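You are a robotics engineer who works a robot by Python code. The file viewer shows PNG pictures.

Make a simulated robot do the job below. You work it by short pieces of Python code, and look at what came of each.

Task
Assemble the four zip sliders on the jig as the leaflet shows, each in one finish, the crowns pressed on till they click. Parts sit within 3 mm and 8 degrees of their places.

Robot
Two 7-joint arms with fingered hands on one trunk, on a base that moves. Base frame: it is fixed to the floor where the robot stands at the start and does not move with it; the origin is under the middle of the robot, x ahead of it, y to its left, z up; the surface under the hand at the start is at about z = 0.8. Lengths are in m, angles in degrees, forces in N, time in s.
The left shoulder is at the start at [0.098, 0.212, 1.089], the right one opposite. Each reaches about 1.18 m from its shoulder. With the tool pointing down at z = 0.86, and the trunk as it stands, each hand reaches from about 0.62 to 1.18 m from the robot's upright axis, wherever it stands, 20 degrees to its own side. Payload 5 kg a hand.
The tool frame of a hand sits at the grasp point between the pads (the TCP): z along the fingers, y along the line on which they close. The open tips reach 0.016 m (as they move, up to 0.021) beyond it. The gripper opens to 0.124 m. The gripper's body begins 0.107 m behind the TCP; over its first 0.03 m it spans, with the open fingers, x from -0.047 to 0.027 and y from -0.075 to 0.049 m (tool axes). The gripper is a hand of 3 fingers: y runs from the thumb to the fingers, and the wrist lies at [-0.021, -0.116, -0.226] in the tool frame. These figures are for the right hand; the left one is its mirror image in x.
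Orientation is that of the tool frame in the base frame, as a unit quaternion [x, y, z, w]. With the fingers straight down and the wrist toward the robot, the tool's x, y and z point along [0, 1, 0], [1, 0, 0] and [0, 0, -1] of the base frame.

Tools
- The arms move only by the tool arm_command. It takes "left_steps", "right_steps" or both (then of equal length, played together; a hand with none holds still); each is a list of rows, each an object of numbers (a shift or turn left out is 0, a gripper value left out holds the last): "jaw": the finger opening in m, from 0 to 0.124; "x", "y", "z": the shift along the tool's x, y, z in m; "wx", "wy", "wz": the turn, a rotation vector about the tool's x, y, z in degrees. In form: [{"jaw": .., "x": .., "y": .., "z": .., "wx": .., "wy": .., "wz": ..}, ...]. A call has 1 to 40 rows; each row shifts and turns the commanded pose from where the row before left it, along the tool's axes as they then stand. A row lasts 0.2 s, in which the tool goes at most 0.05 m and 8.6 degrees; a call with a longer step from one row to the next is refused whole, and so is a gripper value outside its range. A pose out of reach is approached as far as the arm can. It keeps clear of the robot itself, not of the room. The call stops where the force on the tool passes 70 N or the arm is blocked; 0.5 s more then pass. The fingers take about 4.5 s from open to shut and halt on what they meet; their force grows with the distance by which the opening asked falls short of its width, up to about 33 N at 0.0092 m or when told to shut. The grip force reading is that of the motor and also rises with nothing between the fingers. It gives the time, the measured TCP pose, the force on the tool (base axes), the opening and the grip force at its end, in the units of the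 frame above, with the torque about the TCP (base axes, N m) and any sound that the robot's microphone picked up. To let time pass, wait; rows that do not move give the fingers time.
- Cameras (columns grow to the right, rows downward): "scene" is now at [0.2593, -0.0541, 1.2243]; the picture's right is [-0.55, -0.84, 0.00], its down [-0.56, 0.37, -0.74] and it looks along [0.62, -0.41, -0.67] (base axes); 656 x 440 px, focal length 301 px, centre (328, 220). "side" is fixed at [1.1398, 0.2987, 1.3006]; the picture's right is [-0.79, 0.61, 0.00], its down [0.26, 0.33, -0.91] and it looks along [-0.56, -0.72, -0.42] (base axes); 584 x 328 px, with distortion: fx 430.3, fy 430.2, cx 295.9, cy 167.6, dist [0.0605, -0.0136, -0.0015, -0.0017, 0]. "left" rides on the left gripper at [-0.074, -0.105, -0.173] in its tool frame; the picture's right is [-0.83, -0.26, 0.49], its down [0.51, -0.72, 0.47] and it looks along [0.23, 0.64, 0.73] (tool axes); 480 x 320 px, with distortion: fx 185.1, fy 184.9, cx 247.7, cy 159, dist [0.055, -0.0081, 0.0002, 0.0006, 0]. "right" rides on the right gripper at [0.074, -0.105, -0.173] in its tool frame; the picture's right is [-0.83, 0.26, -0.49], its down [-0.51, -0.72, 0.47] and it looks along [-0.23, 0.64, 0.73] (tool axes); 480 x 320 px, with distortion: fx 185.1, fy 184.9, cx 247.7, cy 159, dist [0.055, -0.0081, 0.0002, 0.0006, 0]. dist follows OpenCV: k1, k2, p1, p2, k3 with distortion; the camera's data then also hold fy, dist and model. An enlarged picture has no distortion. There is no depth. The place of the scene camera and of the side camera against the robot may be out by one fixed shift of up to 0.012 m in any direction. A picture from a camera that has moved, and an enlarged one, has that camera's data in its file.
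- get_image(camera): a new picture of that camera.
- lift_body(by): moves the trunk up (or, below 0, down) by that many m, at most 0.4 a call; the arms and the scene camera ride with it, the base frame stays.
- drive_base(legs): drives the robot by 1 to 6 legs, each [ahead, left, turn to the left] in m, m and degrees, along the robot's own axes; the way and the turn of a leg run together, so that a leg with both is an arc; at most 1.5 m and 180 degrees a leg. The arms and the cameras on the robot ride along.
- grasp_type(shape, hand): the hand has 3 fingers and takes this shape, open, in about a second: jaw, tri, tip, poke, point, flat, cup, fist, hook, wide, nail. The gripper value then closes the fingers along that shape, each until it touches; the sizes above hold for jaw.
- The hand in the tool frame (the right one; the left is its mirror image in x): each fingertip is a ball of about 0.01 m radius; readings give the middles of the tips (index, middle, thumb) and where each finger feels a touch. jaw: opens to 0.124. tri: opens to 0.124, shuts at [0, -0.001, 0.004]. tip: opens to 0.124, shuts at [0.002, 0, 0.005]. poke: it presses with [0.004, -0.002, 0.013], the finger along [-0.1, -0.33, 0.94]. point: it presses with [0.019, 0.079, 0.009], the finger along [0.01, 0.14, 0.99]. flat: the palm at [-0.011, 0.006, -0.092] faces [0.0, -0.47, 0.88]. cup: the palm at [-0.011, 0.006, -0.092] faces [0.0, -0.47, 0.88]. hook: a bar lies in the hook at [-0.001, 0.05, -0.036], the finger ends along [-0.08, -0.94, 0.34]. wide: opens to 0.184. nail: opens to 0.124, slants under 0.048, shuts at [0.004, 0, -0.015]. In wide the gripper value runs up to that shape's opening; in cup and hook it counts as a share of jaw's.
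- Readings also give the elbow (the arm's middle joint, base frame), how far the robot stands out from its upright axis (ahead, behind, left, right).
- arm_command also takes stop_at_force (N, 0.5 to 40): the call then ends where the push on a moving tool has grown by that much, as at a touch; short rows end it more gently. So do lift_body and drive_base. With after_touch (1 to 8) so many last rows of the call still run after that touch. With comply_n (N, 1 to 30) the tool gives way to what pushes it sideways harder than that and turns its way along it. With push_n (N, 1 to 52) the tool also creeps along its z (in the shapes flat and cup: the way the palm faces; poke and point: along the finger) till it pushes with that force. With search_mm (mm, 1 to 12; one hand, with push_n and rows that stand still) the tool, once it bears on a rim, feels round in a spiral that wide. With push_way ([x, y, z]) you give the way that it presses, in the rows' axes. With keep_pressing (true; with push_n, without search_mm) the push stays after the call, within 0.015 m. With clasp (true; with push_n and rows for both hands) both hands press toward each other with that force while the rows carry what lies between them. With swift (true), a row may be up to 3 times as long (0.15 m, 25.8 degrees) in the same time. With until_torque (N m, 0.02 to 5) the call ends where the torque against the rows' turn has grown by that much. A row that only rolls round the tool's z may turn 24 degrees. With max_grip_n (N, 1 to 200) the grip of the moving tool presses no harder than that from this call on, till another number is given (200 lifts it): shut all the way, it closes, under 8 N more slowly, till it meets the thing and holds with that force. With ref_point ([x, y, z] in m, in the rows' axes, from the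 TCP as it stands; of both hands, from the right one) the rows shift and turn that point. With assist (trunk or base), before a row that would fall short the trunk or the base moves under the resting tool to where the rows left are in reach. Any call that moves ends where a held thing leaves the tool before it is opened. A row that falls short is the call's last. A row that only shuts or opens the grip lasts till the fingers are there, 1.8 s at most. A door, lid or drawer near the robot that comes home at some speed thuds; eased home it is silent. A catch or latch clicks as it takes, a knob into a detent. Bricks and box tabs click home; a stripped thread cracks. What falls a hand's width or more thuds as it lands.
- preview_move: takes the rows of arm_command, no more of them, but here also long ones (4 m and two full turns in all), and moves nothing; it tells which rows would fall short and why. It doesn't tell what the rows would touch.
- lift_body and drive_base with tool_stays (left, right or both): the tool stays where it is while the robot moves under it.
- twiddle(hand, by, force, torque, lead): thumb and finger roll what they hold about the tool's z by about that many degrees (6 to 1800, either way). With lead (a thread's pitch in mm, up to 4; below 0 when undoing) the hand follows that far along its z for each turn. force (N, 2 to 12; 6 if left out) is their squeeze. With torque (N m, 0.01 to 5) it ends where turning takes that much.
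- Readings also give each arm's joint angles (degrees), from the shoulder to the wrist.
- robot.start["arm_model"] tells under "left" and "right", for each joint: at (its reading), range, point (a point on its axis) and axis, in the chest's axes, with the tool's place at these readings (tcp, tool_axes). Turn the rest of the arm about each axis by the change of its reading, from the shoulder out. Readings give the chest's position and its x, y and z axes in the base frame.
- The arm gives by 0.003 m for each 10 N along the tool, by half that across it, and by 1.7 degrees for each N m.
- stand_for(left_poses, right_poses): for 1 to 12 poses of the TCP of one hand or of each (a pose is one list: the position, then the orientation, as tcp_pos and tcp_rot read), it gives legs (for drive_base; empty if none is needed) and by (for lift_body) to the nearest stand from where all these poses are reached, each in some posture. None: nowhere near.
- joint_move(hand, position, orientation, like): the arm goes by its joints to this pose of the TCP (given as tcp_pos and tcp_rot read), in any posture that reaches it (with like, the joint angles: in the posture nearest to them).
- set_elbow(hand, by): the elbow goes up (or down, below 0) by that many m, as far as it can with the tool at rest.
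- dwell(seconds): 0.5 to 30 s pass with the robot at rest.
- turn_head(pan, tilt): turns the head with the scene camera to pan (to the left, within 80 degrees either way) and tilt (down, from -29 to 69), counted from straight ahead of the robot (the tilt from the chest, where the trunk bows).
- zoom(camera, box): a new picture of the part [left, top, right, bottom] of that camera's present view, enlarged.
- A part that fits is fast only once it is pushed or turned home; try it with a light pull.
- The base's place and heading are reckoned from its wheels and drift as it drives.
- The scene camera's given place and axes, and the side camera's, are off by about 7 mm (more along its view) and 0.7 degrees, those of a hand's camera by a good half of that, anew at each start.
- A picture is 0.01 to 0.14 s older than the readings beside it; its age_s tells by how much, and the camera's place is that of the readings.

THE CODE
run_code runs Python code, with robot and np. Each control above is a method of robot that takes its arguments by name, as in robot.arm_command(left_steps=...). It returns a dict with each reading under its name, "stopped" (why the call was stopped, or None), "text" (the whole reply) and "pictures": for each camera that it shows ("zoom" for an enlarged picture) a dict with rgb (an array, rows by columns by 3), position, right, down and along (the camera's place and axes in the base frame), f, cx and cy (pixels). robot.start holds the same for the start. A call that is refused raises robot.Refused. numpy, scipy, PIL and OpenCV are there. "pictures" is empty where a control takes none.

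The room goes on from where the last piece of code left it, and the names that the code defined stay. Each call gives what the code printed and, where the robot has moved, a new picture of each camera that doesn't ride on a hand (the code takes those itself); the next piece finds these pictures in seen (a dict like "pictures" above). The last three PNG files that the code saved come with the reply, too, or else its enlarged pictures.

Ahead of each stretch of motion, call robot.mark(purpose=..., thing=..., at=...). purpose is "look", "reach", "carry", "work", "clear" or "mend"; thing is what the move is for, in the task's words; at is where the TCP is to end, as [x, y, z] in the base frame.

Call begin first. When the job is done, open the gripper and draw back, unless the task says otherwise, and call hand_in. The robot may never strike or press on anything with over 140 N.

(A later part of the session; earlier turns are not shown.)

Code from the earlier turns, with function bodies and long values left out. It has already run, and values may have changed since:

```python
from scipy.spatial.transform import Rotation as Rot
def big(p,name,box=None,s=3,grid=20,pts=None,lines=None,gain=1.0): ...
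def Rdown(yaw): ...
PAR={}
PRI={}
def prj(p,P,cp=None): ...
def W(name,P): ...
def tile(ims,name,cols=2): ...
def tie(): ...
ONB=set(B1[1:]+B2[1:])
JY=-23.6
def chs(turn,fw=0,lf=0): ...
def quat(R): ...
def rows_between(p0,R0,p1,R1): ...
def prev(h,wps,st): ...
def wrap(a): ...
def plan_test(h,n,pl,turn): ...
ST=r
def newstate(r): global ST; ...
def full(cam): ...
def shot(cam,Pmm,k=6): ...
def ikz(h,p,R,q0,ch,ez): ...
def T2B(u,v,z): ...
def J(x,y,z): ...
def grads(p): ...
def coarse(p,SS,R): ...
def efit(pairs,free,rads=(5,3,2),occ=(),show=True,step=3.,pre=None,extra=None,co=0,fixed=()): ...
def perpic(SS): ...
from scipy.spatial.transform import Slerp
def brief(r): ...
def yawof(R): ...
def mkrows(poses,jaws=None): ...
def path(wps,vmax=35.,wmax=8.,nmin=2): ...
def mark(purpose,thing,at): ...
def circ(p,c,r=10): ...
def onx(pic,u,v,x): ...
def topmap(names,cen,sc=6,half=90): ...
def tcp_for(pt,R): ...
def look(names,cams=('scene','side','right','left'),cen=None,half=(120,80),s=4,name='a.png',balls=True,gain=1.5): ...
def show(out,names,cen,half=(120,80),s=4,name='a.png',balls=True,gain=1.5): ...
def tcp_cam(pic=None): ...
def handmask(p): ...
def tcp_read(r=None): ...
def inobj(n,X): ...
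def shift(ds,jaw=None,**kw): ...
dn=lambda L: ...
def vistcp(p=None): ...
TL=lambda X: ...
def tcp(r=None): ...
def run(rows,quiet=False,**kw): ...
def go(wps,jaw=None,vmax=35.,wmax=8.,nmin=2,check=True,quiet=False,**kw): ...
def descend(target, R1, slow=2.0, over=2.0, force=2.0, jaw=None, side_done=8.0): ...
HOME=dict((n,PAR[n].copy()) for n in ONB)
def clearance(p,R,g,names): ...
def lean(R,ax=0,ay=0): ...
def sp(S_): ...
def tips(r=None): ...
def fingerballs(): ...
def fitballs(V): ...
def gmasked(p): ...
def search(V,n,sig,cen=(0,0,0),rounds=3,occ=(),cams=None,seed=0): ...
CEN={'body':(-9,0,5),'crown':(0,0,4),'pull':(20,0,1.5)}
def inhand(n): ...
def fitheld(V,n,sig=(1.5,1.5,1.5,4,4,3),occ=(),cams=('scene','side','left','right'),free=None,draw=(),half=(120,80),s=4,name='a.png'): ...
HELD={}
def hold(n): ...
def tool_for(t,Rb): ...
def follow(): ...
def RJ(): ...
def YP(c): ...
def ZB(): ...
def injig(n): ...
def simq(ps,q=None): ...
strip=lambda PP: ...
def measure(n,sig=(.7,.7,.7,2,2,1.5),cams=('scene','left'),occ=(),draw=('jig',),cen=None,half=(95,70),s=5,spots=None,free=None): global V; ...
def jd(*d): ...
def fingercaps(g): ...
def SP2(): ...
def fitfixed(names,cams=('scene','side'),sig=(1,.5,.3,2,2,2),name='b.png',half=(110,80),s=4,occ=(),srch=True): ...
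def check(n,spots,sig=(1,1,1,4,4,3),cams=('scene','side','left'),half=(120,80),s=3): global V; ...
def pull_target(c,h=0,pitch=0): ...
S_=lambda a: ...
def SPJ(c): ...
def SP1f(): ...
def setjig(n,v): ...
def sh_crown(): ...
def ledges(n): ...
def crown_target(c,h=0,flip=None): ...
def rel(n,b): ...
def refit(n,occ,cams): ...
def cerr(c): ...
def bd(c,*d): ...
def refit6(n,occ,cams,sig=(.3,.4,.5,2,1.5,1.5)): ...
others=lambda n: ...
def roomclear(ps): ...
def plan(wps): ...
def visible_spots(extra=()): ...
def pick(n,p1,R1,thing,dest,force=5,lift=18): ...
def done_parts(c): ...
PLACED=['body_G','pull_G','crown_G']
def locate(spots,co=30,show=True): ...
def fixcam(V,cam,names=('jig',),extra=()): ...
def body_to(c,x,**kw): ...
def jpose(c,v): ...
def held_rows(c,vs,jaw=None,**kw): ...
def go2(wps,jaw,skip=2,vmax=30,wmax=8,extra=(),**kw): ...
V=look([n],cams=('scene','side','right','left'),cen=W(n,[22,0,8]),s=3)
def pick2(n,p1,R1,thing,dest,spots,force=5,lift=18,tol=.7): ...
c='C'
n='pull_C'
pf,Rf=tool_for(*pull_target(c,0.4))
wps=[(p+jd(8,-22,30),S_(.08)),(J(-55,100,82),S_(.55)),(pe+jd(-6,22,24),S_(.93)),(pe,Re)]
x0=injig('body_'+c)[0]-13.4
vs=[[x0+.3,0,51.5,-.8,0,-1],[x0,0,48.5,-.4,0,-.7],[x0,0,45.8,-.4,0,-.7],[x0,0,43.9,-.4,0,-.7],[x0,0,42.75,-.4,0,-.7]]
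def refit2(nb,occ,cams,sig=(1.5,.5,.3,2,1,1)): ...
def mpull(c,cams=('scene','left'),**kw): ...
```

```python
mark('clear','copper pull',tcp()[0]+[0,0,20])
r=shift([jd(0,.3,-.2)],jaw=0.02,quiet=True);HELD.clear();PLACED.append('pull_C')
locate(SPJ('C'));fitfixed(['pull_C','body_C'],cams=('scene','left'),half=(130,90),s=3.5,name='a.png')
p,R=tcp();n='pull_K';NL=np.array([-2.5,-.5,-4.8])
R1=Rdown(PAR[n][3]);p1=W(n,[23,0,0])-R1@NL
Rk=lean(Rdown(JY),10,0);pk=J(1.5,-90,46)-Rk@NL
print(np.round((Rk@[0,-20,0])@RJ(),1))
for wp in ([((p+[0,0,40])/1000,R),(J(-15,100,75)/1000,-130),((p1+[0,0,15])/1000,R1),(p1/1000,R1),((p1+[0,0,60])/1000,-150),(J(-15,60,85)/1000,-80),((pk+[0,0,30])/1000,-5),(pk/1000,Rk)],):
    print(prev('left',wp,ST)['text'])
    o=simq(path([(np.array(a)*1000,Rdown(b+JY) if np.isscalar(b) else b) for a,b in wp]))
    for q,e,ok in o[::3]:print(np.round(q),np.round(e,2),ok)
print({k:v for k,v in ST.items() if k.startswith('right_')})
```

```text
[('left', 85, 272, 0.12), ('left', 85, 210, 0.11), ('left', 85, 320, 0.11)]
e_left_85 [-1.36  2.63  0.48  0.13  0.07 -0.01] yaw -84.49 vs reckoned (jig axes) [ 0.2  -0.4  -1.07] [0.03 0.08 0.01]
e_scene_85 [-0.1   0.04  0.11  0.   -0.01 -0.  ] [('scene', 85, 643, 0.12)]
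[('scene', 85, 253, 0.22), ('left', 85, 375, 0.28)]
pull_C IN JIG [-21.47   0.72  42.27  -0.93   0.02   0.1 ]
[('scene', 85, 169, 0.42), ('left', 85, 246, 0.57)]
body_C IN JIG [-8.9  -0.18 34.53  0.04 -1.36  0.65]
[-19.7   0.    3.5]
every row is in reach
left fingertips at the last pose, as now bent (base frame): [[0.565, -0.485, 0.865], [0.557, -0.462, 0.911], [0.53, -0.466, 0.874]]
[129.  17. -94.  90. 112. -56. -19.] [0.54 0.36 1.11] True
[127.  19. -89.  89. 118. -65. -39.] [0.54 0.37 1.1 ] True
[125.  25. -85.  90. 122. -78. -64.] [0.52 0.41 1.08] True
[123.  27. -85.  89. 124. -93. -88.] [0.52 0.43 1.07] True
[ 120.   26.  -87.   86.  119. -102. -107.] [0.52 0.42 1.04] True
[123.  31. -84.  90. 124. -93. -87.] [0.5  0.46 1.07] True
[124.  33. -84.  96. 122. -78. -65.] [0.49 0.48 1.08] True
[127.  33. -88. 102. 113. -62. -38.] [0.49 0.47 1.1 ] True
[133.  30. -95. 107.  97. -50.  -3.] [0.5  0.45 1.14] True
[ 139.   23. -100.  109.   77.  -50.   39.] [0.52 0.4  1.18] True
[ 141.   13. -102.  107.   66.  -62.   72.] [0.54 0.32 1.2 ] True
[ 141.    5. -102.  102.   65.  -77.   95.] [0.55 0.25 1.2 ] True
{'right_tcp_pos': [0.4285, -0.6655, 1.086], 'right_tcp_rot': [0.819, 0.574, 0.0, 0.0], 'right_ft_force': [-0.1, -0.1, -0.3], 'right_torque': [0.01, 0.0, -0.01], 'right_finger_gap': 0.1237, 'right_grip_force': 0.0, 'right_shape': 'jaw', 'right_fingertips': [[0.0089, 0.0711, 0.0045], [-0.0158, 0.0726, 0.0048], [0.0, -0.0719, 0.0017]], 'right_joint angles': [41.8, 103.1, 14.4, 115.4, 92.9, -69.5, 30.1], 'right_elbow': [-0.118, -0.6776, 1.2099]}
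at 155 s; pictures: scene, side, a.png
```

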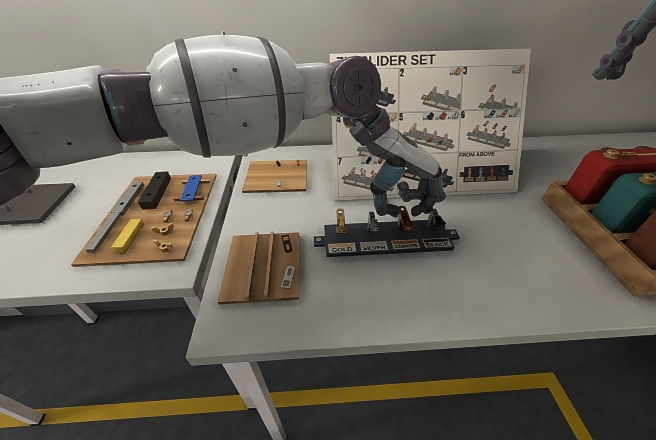

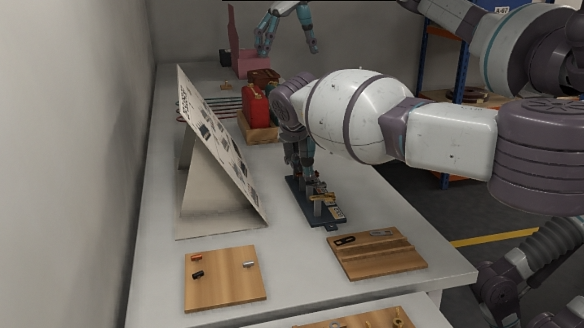

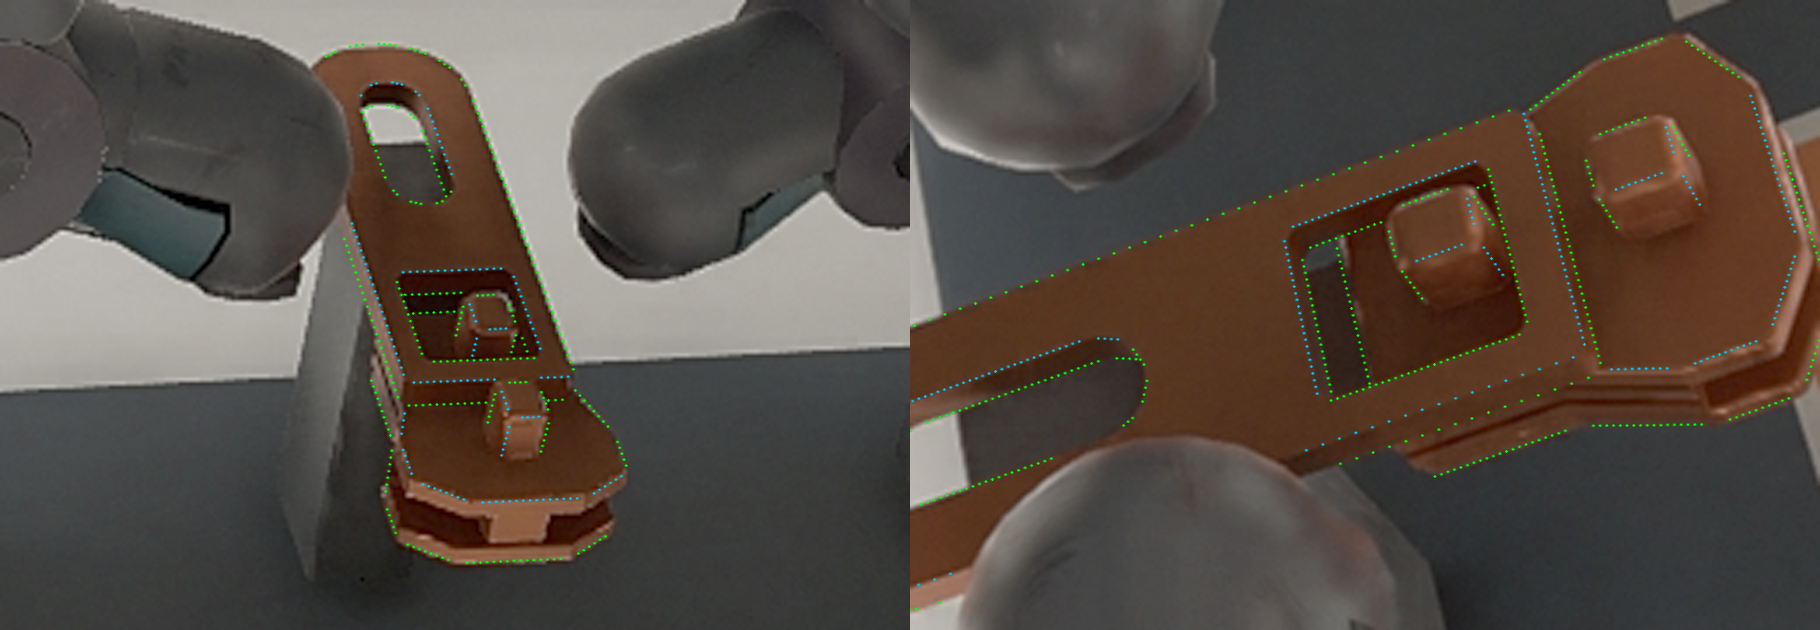

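```python
p,R=tcp();sl=Slerp([0,1],Rot.from_matrix([R,R1]))
wps=[(p+[0,0,20],S_(.0)),(p+jd(-4,24,42),S_(.1)),(J(-14,100,76),S_(.55)),(p1+jd(0,-14,44),S_(.93)),(p1+[0,0,15],R1)]
okk=plan(wps);ps=path(wps,30,8,2)
for q in ps: print(np.round(inobj('jig',q[0]),1),round(yawof(q[1]),1),clearance(q[0],q[1],46,PLACED+['b2']))
if okk:
    mark('reach','black pull',p1)
    r=go2(wps,0.047,extra=[(p1-jd(0,0,2),R1)])
    locate(visible_spots());V=look([n,'pull_S'],cams=('scene','side','right','left'),cen=W(n,[22,0,10]),half=(180,120),s=2.5);print(np.round((p1-tcp()[0])@R1,2))
```

```text
room [103, 203, 128, 122] q [ 120.   26.  -86.   87.  120. -103. -106.] min elbow z 1.04 True
[  2.9 -30.9  48.1] -84.5 {}
[  0.4 -16.6  72.8] -90.1 {}
[-3.2  6.8 76.4] -97.7 {}
[-6.2 29.3 76.4] -105.4 {}
[-9.  51.9 76.3] -113.1 {}
[-11.5  74.1  76.2] -120.8 {}
[-13.6  95.3  76. ] -128.5 {}
[-15.2 115.6  74.1] -136.2 {}
[-16.4 135.6  67. ] -144.0 {}
[-17.2 154.6  55.8] -151.7 {}
[-17.7 171.6  41.9] -159.4 {}
[-17.9 185.4  21.1] -165.5 {}
[-17.8 190.7   7.8] -167.8 {}
t: 158.2
left_tcp_pos: [0.6409, -0.2107, 0.82]
left_tcp_rot: [-0.634, 0.773, -0.003, -0.001]
left_ft_force: [0.9, 0.5, 0.3]
left_torque: [0.02, 0.01, 0.04]
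left_finger_gap: 0.0477
left_grip_force: 0.2
left_fingertips: [[-0.003, 0.0326, -0.0152], [0.013, -0.0036, -0.0579], [-0.0034, -0.0349, -0.016]]
left_joint angles: [119.8, 25.6, -86.2, 86.6, 119.5, -102.5, -106.5]
left_elbow: [0.6436, 0.1769, 1.044]
left joints allow a turn about the tool's z of: [80.0, -260.0]
chest position: [0.078, -0.0286, 1.0991]
stopped: None
[('left', 86, 393, 0.18), ('left', 86, 431, 0.22)]
e_left_86 [1.45 0.24 0.91 0.01 0.02 0.05] yaw -167.76 vs reckoned (jig axes) [ 1.17 -1.5   0.68] [-0.16 -0.32  0.08]
[-1.71  0.83 15.68]
at 158 s; pictures: scene, side, a.png
```

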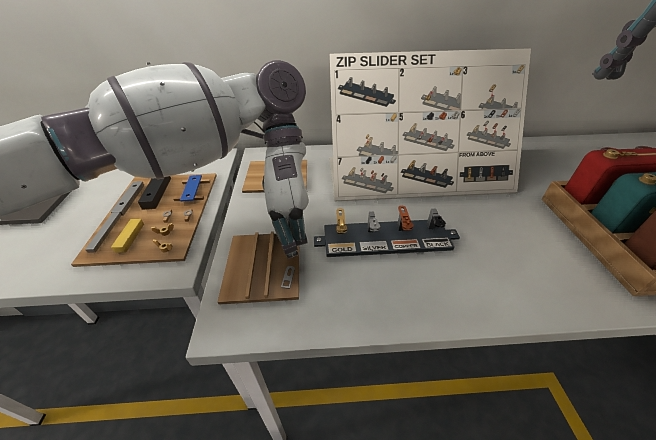

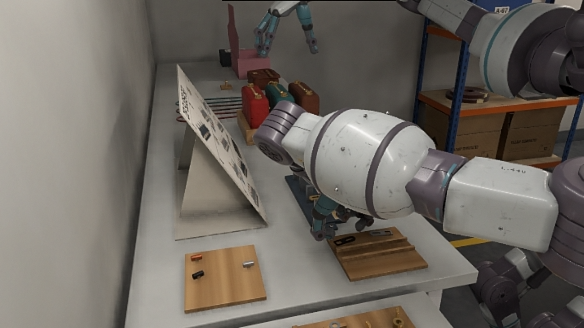

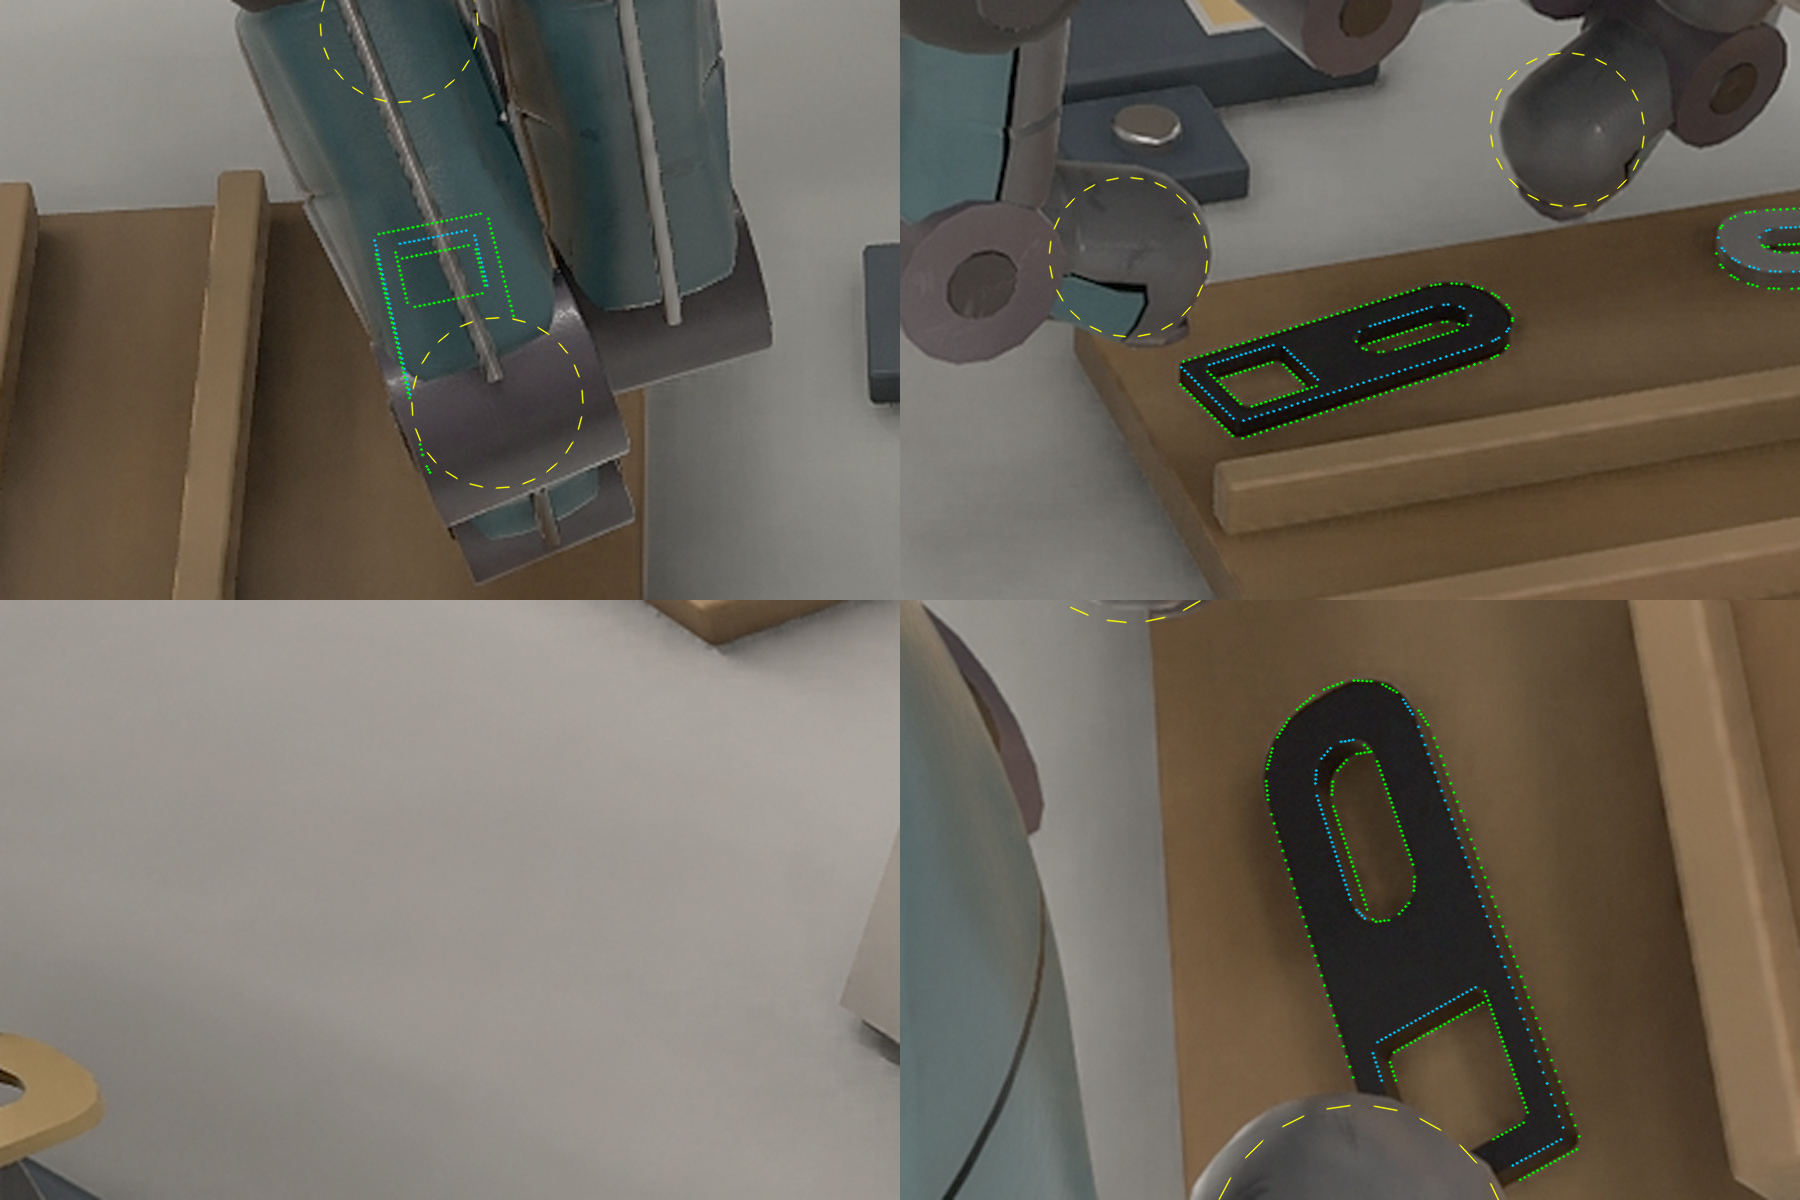

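```python
p,R=tcp();ims=[]
def toolgrid(cam,cen,z,xs,ys,half=(100,70),s=4.5):
    pic=shot(cam,p+R@np.array(cen));u,v=prj(pic,p+R@np.array(cen))[0]
    pts=prj(pic,np.array([p+R@[x,y,z] for x in xs for y in ys]))
    im=big(pic,None,(u-half[0],v-half[1],u+half[0],v+half[1]),s,grid=0,pts=pts,lines=[(pts[0],pts[len(ys)*(len(xs)-1)])],gain=1.8);return im
ims.append(toolgrid('left',[-2,26,-8],-6,[-8,-4,0,4],[22,26]))
ims.append(toolgrid('side',[-2,26,-8],-6,[-8,-4,0,4],[22,26],half=(60,42),s=7.5))
ims.append(toolgrid('side',[-2,-27,-8],-6,[-8,-4,0,4],[-23,-27],half=(60,42),s=7.5))
ims.append(toolgrid('left',[-2,-27,-8],-6,[-8,-4,0,4],[-23,-27]))
tile(ims,'a.png')
```

```text
at 158 s; pictures: a.png
```

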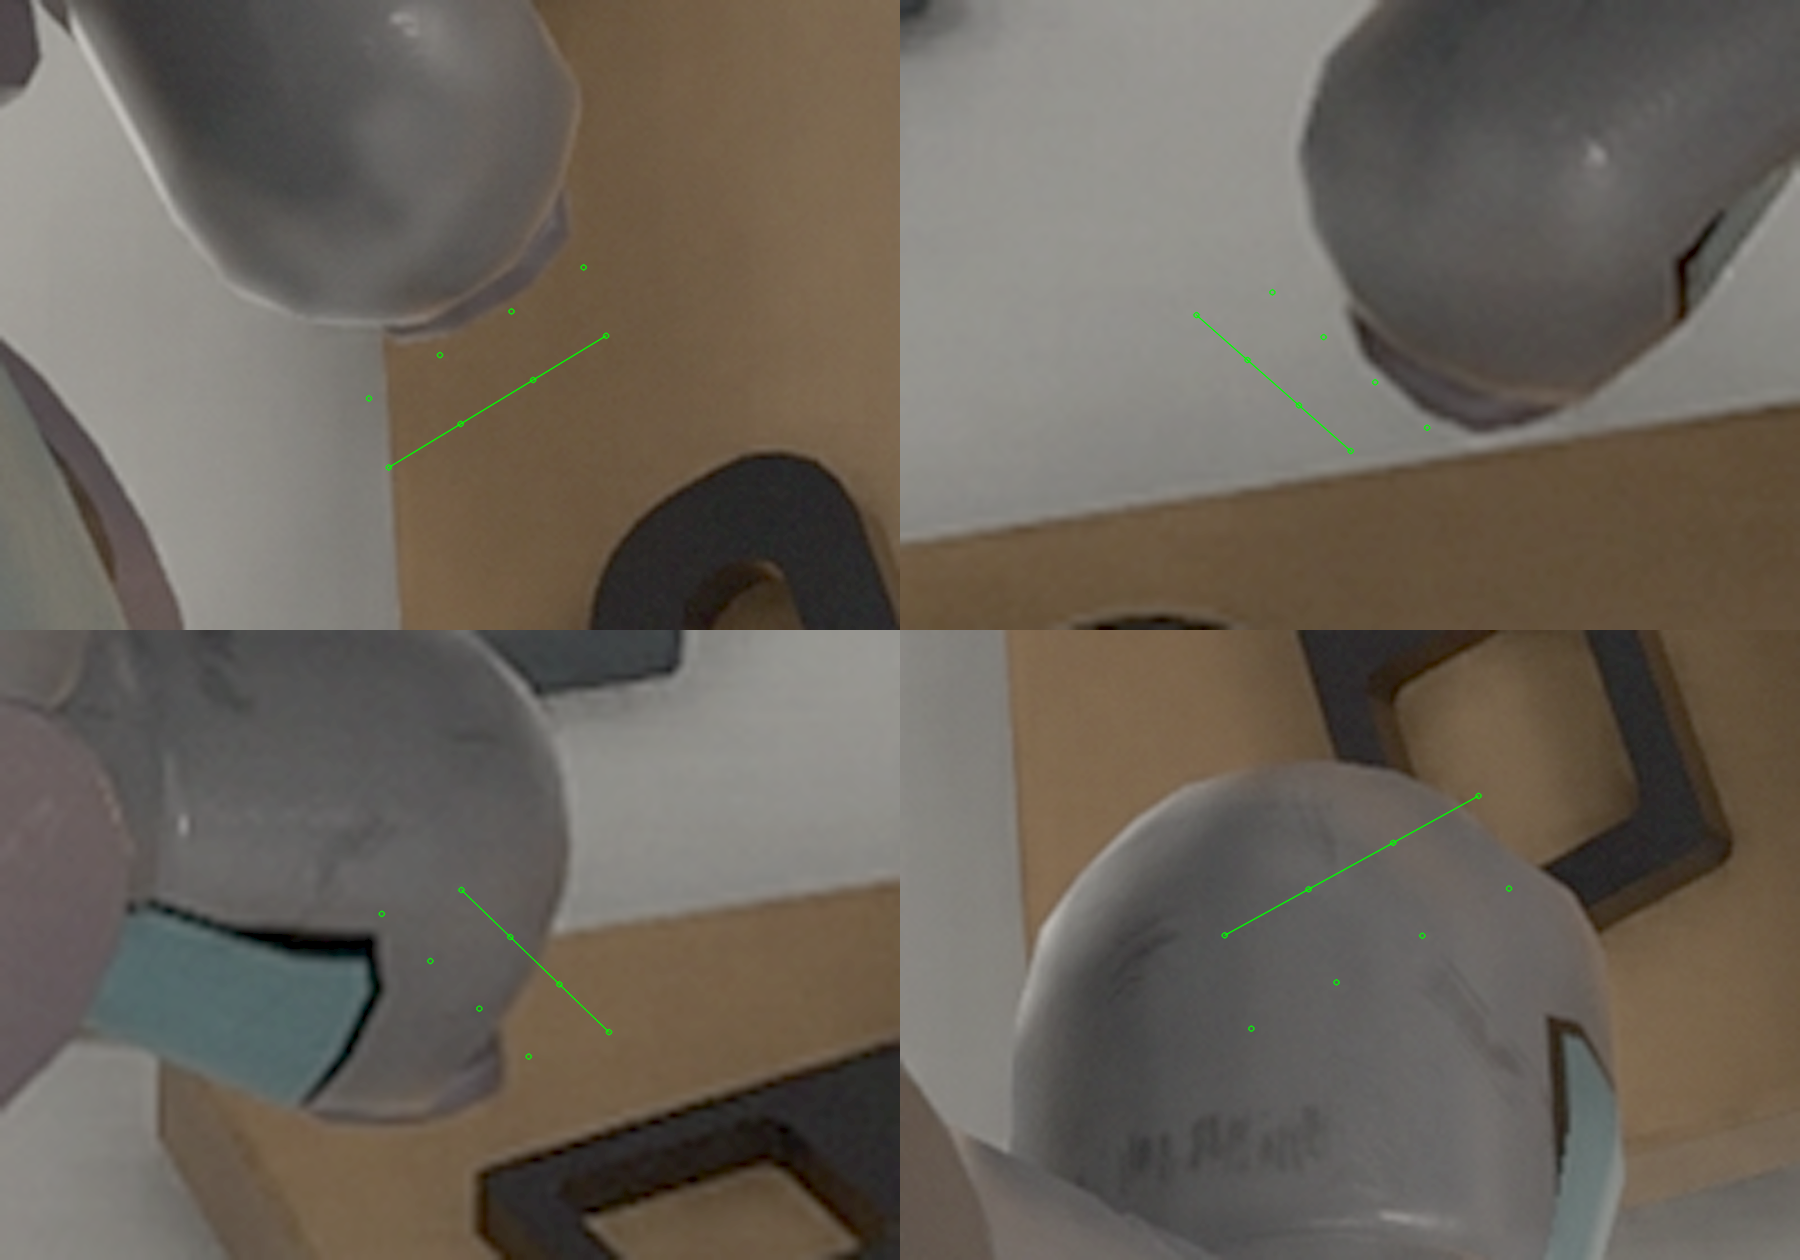

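```python
NL=np.array([-.9,0.0,-5.3])
R1=lean(Rdown(PAR[n][3]+3),1.2,-3);p1=W(n,[23,0,0])-R1@NL
print(clearance(p1,R1,48,['b2','pull_S']))
mark('reach','black pull',p1)
r=go([(p1+[0,0,4.5],R1)],vmax=4.5,quiet=True,stop_at_force=4)
locate(visible_spots()+[(W(n,[23,0,0]),3,['b2','pull_K'])]);V=look([n,'pull_S'],cams=('side','left'),cen=W(n,[22,0,4]),half=(180,140),s=2.5);print(np.round((p1-tcp()[0])@Rdown(PAR[n][3]),2))
```

```text
{'b2': 5.8, 'pull_S': 0.6}
rows 4 read err mm [-0.63 -0.14 -0.45] deg [0.18 0.04 0.09]
[('left', 87, 340, 0.2), ('left', 87, 405, 0.2), ('left', 87, 262, 0.22)]
e_left_87 [ 1.37  0.49  0.59  0.08 -0.12 -0.09] yaw -164.86 vs reckoned (jig axes) [ 0.65  1.1  -0.15] [0.27 0.03 0.01]
[0.94 0.87 4.35]
at 159 s; pictures: scene, side, a.png
```

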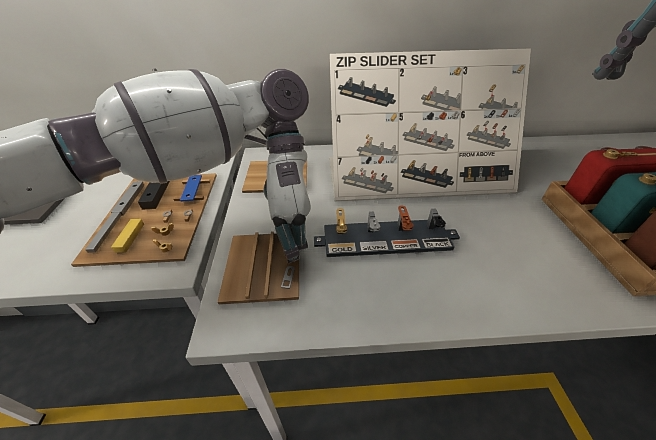

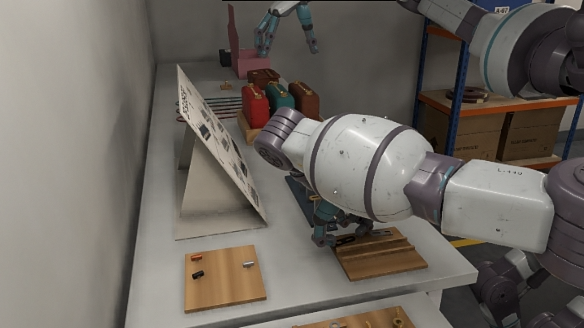

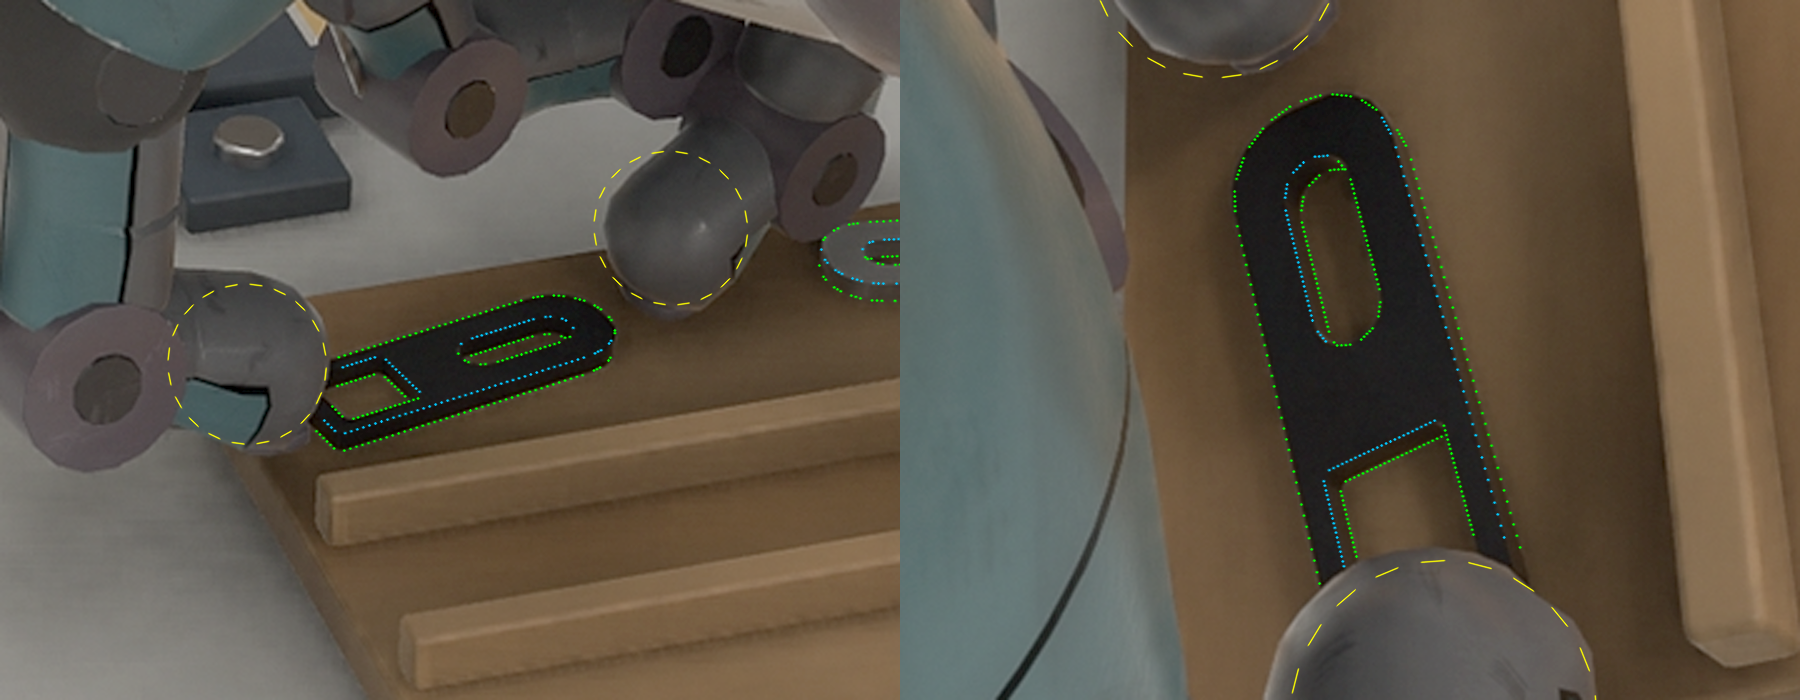

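```python
p,R=tcp();d=p1-p
r=shift([np.r_[d[:2]*.8,-1.8],[0,0,-1.2],[0,0,-.8],[0,0,-.7],[0,0,-.7],[0,0,-.7]],stop_at_force=2.5)
locate(visible_spots()+[(W(n,[23,0,0]),3,['b2','pull_K'])]);V=look([n,'pull_S'],cams=('side','left'),cen=W(n,[22,0,4]),half=(180,140),s=2.5);print(np.round((p1-tcp()[0])@Rdown(PAR[n][3]),2))
```

```text
t: 161.2
left_tcp_pos: [0.6409, -0.2067, 0.8024]
left_tcp_rot: [-0.653, 0.756, 0.011, 0.028]
left_ft_force: [0.3, -1.0, 0.9]
left_torque: [0.03, 0.02, 0.02]
left_finger_gap: 0.0475
left_grip_force: 0.0
left_fingertips: [[-0.003, 0.0326, -0.0152], [0.013, -0.0036, -0.0579], [-0.0034, -0.0349, -0.016]]
left_touch: [[-0.0075, 0.0289, -0.0032], -, -]
left_joint angles: [119.4, 25.2, -87.4, 86.4, 118.0, -102.1, -102.7]
left_elbow: [0.6451, 0.1765, 1.0369]
left joints allow a turn about the tool's z of: [80.0, -250.0]
chest position: [0.0778, -0.0286, 1.0991]
stopped in row 6 (left hand): the force on the tool changed by as much as was asked; the commanded pose now lies on the row's line, as far along as the tool got
stopped: stopped in row 6 (left hand): the force on the tool changed by as much as was asked; the commanded pose now lies on the row's line, as far along as the tool got
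[('left', 88, 333, 0.2), ('left', 88, 411, 0.21), ('left', 88, 259, 0.25)]
e_left_88 [ 1.25  0.64 -0.34  0.15 -0.05  0.03] yaw -164.81 vs reckoned (jig axes) [ 0.91  1.54 -0.57] [0.16 0.01 0.03]
[ 0.29 -0.11  1.4 ]
at 161 s; pictures: scene, side, a.png
```

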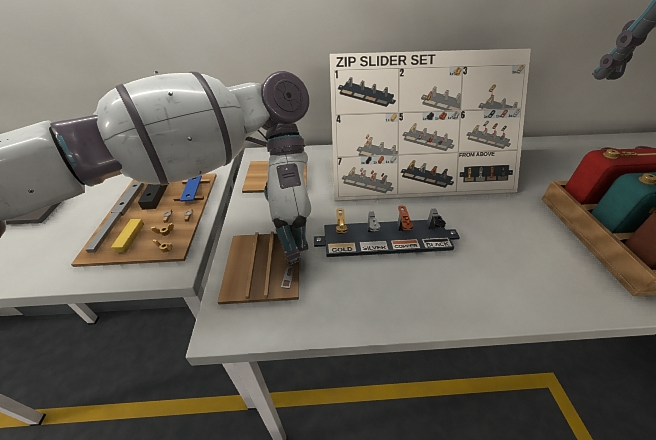

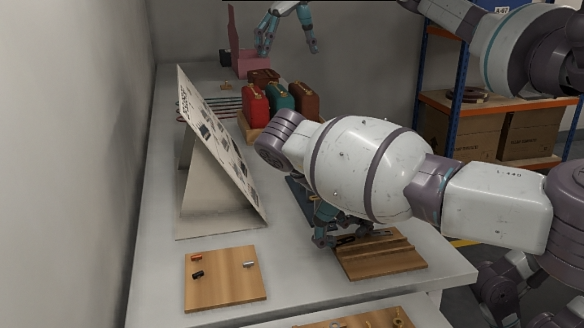

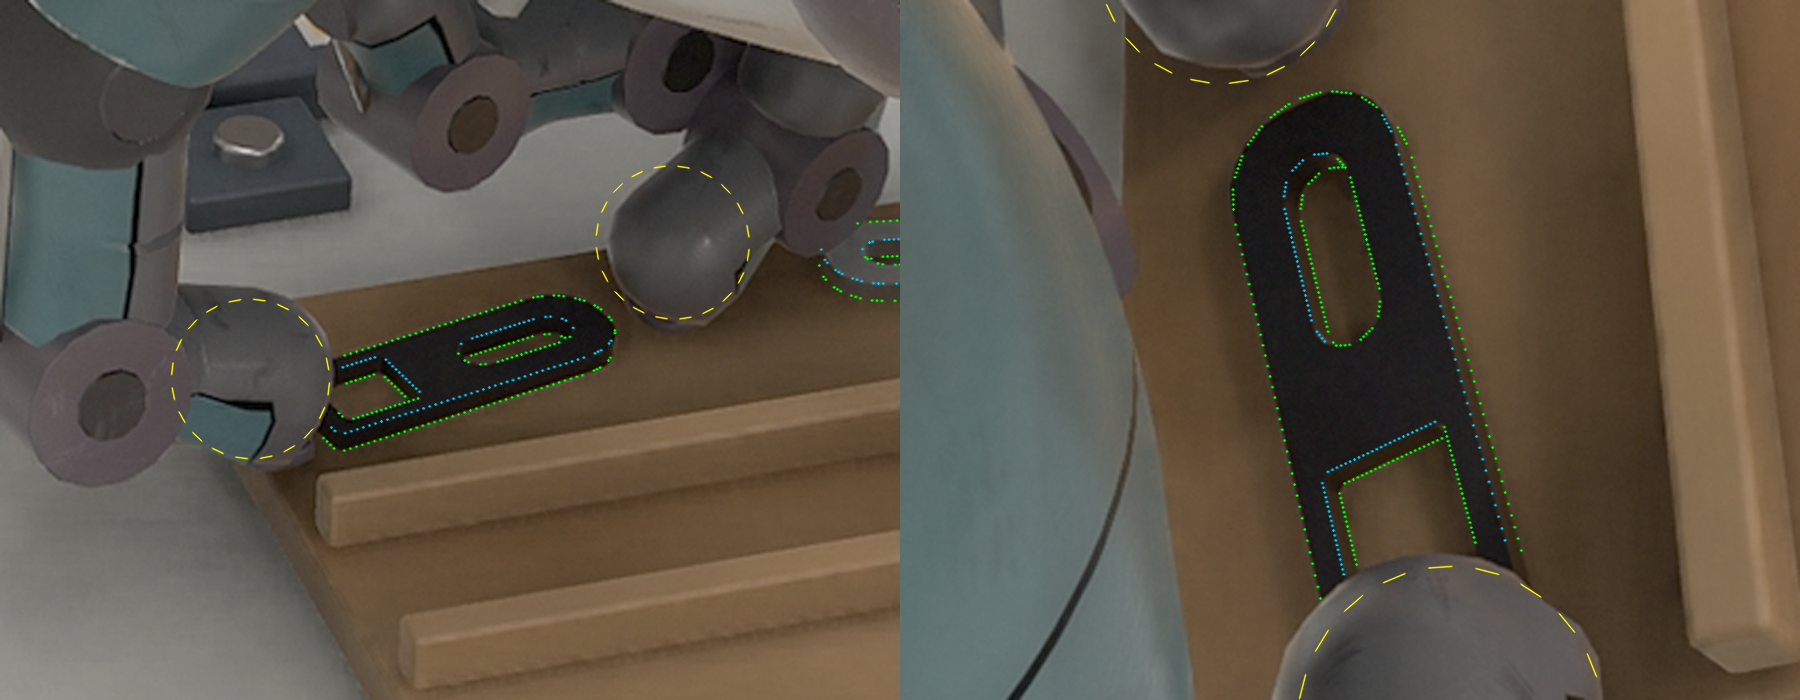

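```python
p,R=tcp();piv=np.array([-7.5,28.5,-4.1]);R2=lean(R,-1.7,-3);p2=p+R@piv-R2@piv
r=run(mkrows([(p2,R2)],[None])+[dict(x=0.),dict(x=0.)],push_n=3)
locate(visible_spots()+[(W(n,[23,0,0]),3,['b2','pull_K'])]);V=look([n,'pull_S'],cams=('side','left'),cen=W(n,[22,0,4]),half=(180,140),s=2.5)
p,R=tcp();print([np.round((W(n,q)-p)@R,2) for q in([0,0,0],[46,0,0])],r.get('left_mean force'))
```

```text
t: 162.0
left_tcp_pos: [0.6415, -0.2059, 0.8041]
left_tcp_rot: [-0.653, 0.755, 0.038, 0.036]
left_ft_force: [0.6, -0.6, 2.5]
left_mean force: [0.65, 0.09, 2.22]
left_torque: [0.0, -0.01, -0.02]
left_finger_gap: 0.0482
left_grip_force: 0.1
left_fingertips: [[-0.0025, 0.0342, -0.0147], [0.013, -0.0036, -0.0579], [-0.0034, -0.0349, -0.016]]
left_touch: [[-0.0074, 0.0303, -0.004], -, [0.0021, -0.0272, -0.0062]]
left_joint angles: [119.4, 23.7, -88.0, 84.1, 119.0, -104.5, -101.9]
left_elbow: [0.6448, 0.1616, 1.0356]
left joints allow a turn about the tool's z of: [80.0, -260.0]
chest position: [0.0778, -0.0283, 1.0992]
stopped: None
[('left', 89, 58, 0.25), ('left', 89, 287, 0.15), ('left', 89, 256, 0.27)]
e_left_89 [ 1.57  0.88  0.92  0.09 -0.03  0.04] yaw -164.83 vs reckoned (jig axes) [1.11 1.66 0.8 ] [0.09 0.01 0.04]
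[array([  0.93, -22.99,  -5.5 ]), array([-1.4 , 22.94, -4.64])] [0.65, 0.09, 2.22]
at 162 s; pictures: scene, side, a.png
```

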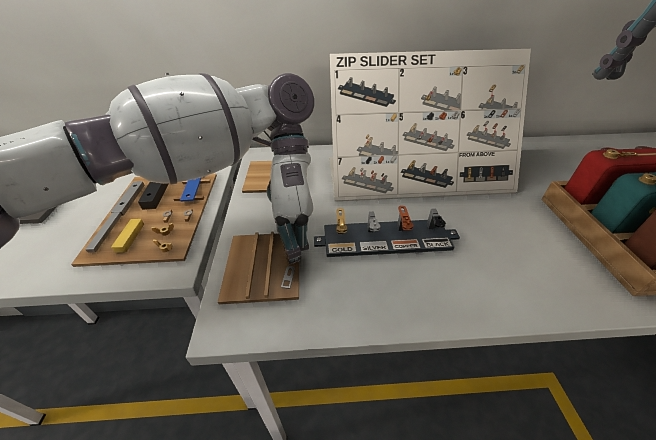

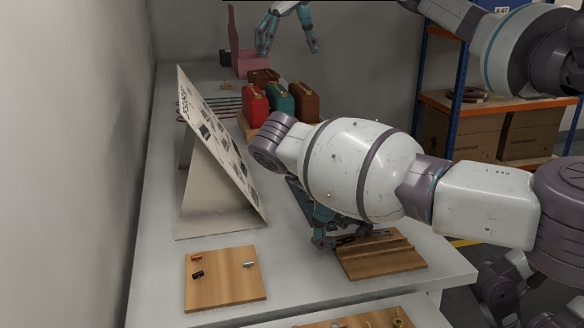

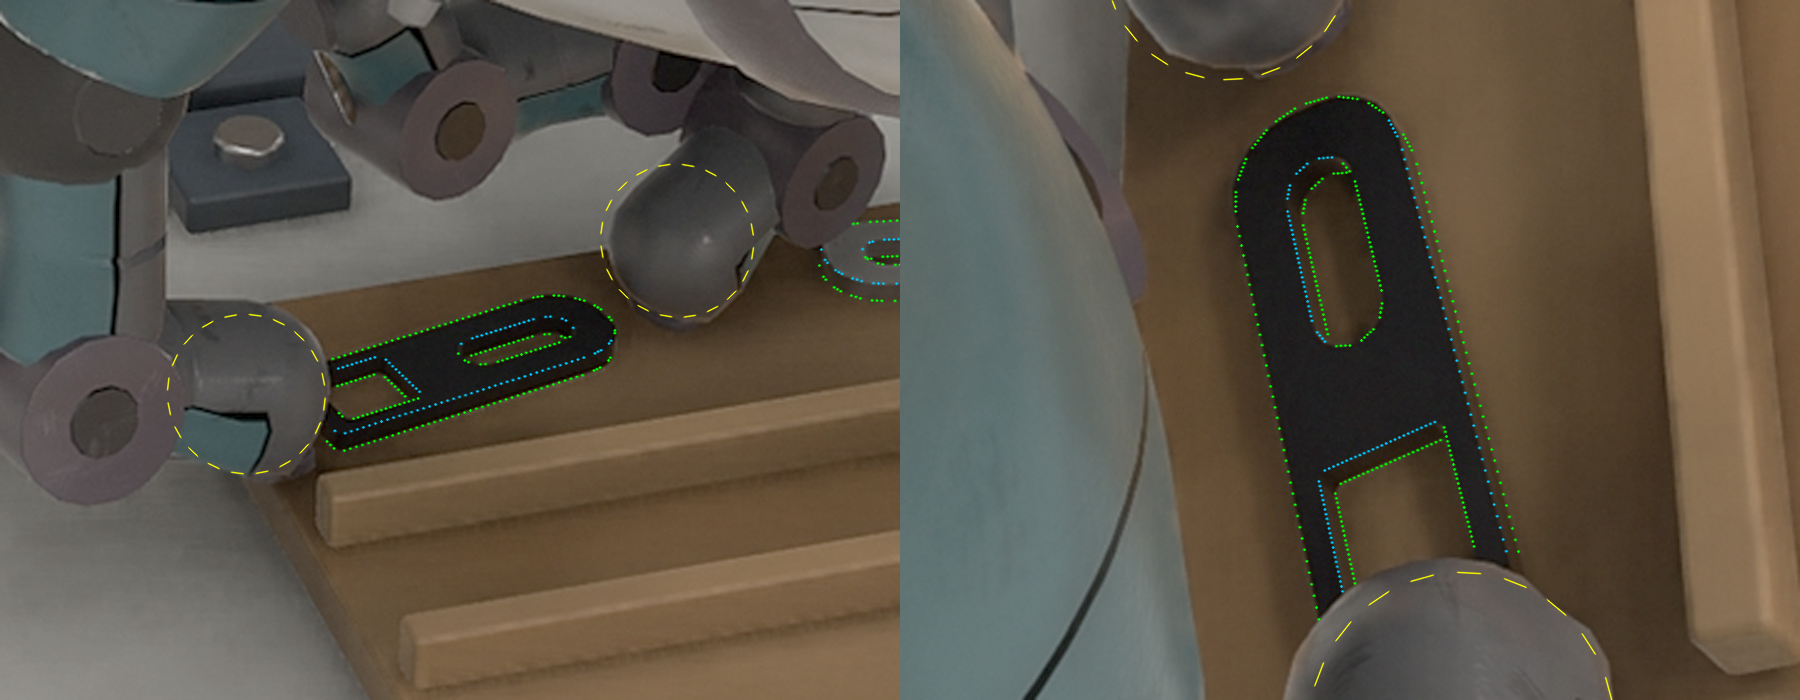

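```python
r=run([dict(jaw=0.0),dict(jaw=0.0)],max_grip_n=5,push_n=3)
SPK=lambda:visible_spots()+[(W('b2',[45,-25,0]),3,['b2'])]
if 0.034<r['left_finger_gap']<0.046:
    locate(SPK())
    ONB.discard(n);HOME[n]=PAR[n].copy();hold(n);HELD['t']=HELD['t']+[0,-1.0,0]
    mark('carry','black pull',J(1.5,-90,41))
    r=shift([[0,0,4],[0,0,8]])
    check(n,SPK(),(1.2,1.2,1.2,3,3,8),cams=('side','left'),half=(180,140),s=2.5)
```

```text
t: 163.5
left_tcp_pos: [0.6414, -0.206, 0.8039]
left_tcp_rot: [-0.653, 0.756, 0.038, 0.036]
left_ft_force: [-0.3, -0.6, 3.2]
left_mean force: [0.16, 0.12, 3.06]
left_torque: [-0.01, -0.01, -0.04]
left_finger_gap: 0.038
left_grip_force: 5.2
left_fingertips: [[-0.0032, 0.0286, -0.0146], [0.013, -0.0035, -0.0651], [-0.003, -0.0307, -0.0162]]
left_touch: [[-0.0002, 0.0219, -0.0066], -, [0.0012, -0.0226, -0.0064]]
left_joint angles: [119.4, 23.7, -88.0, 84.1, 119.1, -104.5, -101.9]
left_elbow: [0.6425, 0.1628, 1.0361]
left joints allow a turn about the tool's z of: [80.0, -260.0]
chest position: [0.0778, -0.0285, 1.0991]
stopped: None
[('left', 90, 57, 0.16), ('left', 90, 262, 0.21), ('left', 90, 100, 0.26)]
e_left_90 [ 1.33  1.06  0.65  0.08 -0.1   0.13] yaw -164.78 vs reckoned (jig axes) [1.18 1.67 0.39] [ 0.12 -0.06  0.13]
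t: 164.3
left_tcp_pos: [0.6398, -0.205, 0.8133]
left_tcp_rot: [-0.653, 0.756, 0.038, 0.035]
left_ft_force: [0.2, -0.1, -0.4]
left_torque: [0.02, -0.04, 0.04]
left_finger_gap: 0.0371
left_grip_force: 4.8
left_fingertips: [[-0.0032, 0.0286, -0.0146], [0.0133, -0.0041, -0.0679], [-0.003, -0.0307, -0.0162]]
left_touch: [[0.0025, 0.0229, -0.006], -, [0.0024, -0.0225, -0.006]]
left_joint angles: [119.9, 23.8, -87.4, 84.3, 119.6, -105.1, -101.3]
left_elbow: [0.642, 0.1612, 1.0414]
left joints allow a turn about the tool's z of: [80.0, -260.0]
chest position: [0.0777, -0.0285, 1.0992]
stopped: None
[('left', 91, 18, 0.31), ('left', 91, 87, 0.3), ('left', 91, 88, 0.28)]
e_left_91 [-0.28  2.55  0.4   0.06  0.04 -0.01] yaw -164.85 vs reckoned (jig axes) [-2.73 -0.25 -0.46] [ 0.03 -0.05 -0.08]
n 440 median|r| 0.09
  pull_K [ 660.55 -210.28  820.39  168.59    0.5    -0.33] +- [0.05 0.06 0.11 0.13 0.22 0.29]
[('side', 91, 137, 0.09), ('left', 91, 303, 0.16)]
score 1343 in tool [  0.38 -22.99  -5.99] balls [[49.4, -0.7, 9.0], [-8.1, -2.0, 9.9]]
inhand rot [  92.8   -1.5 -174.3]
at 164 s; pictures: scene, side, a.png
```

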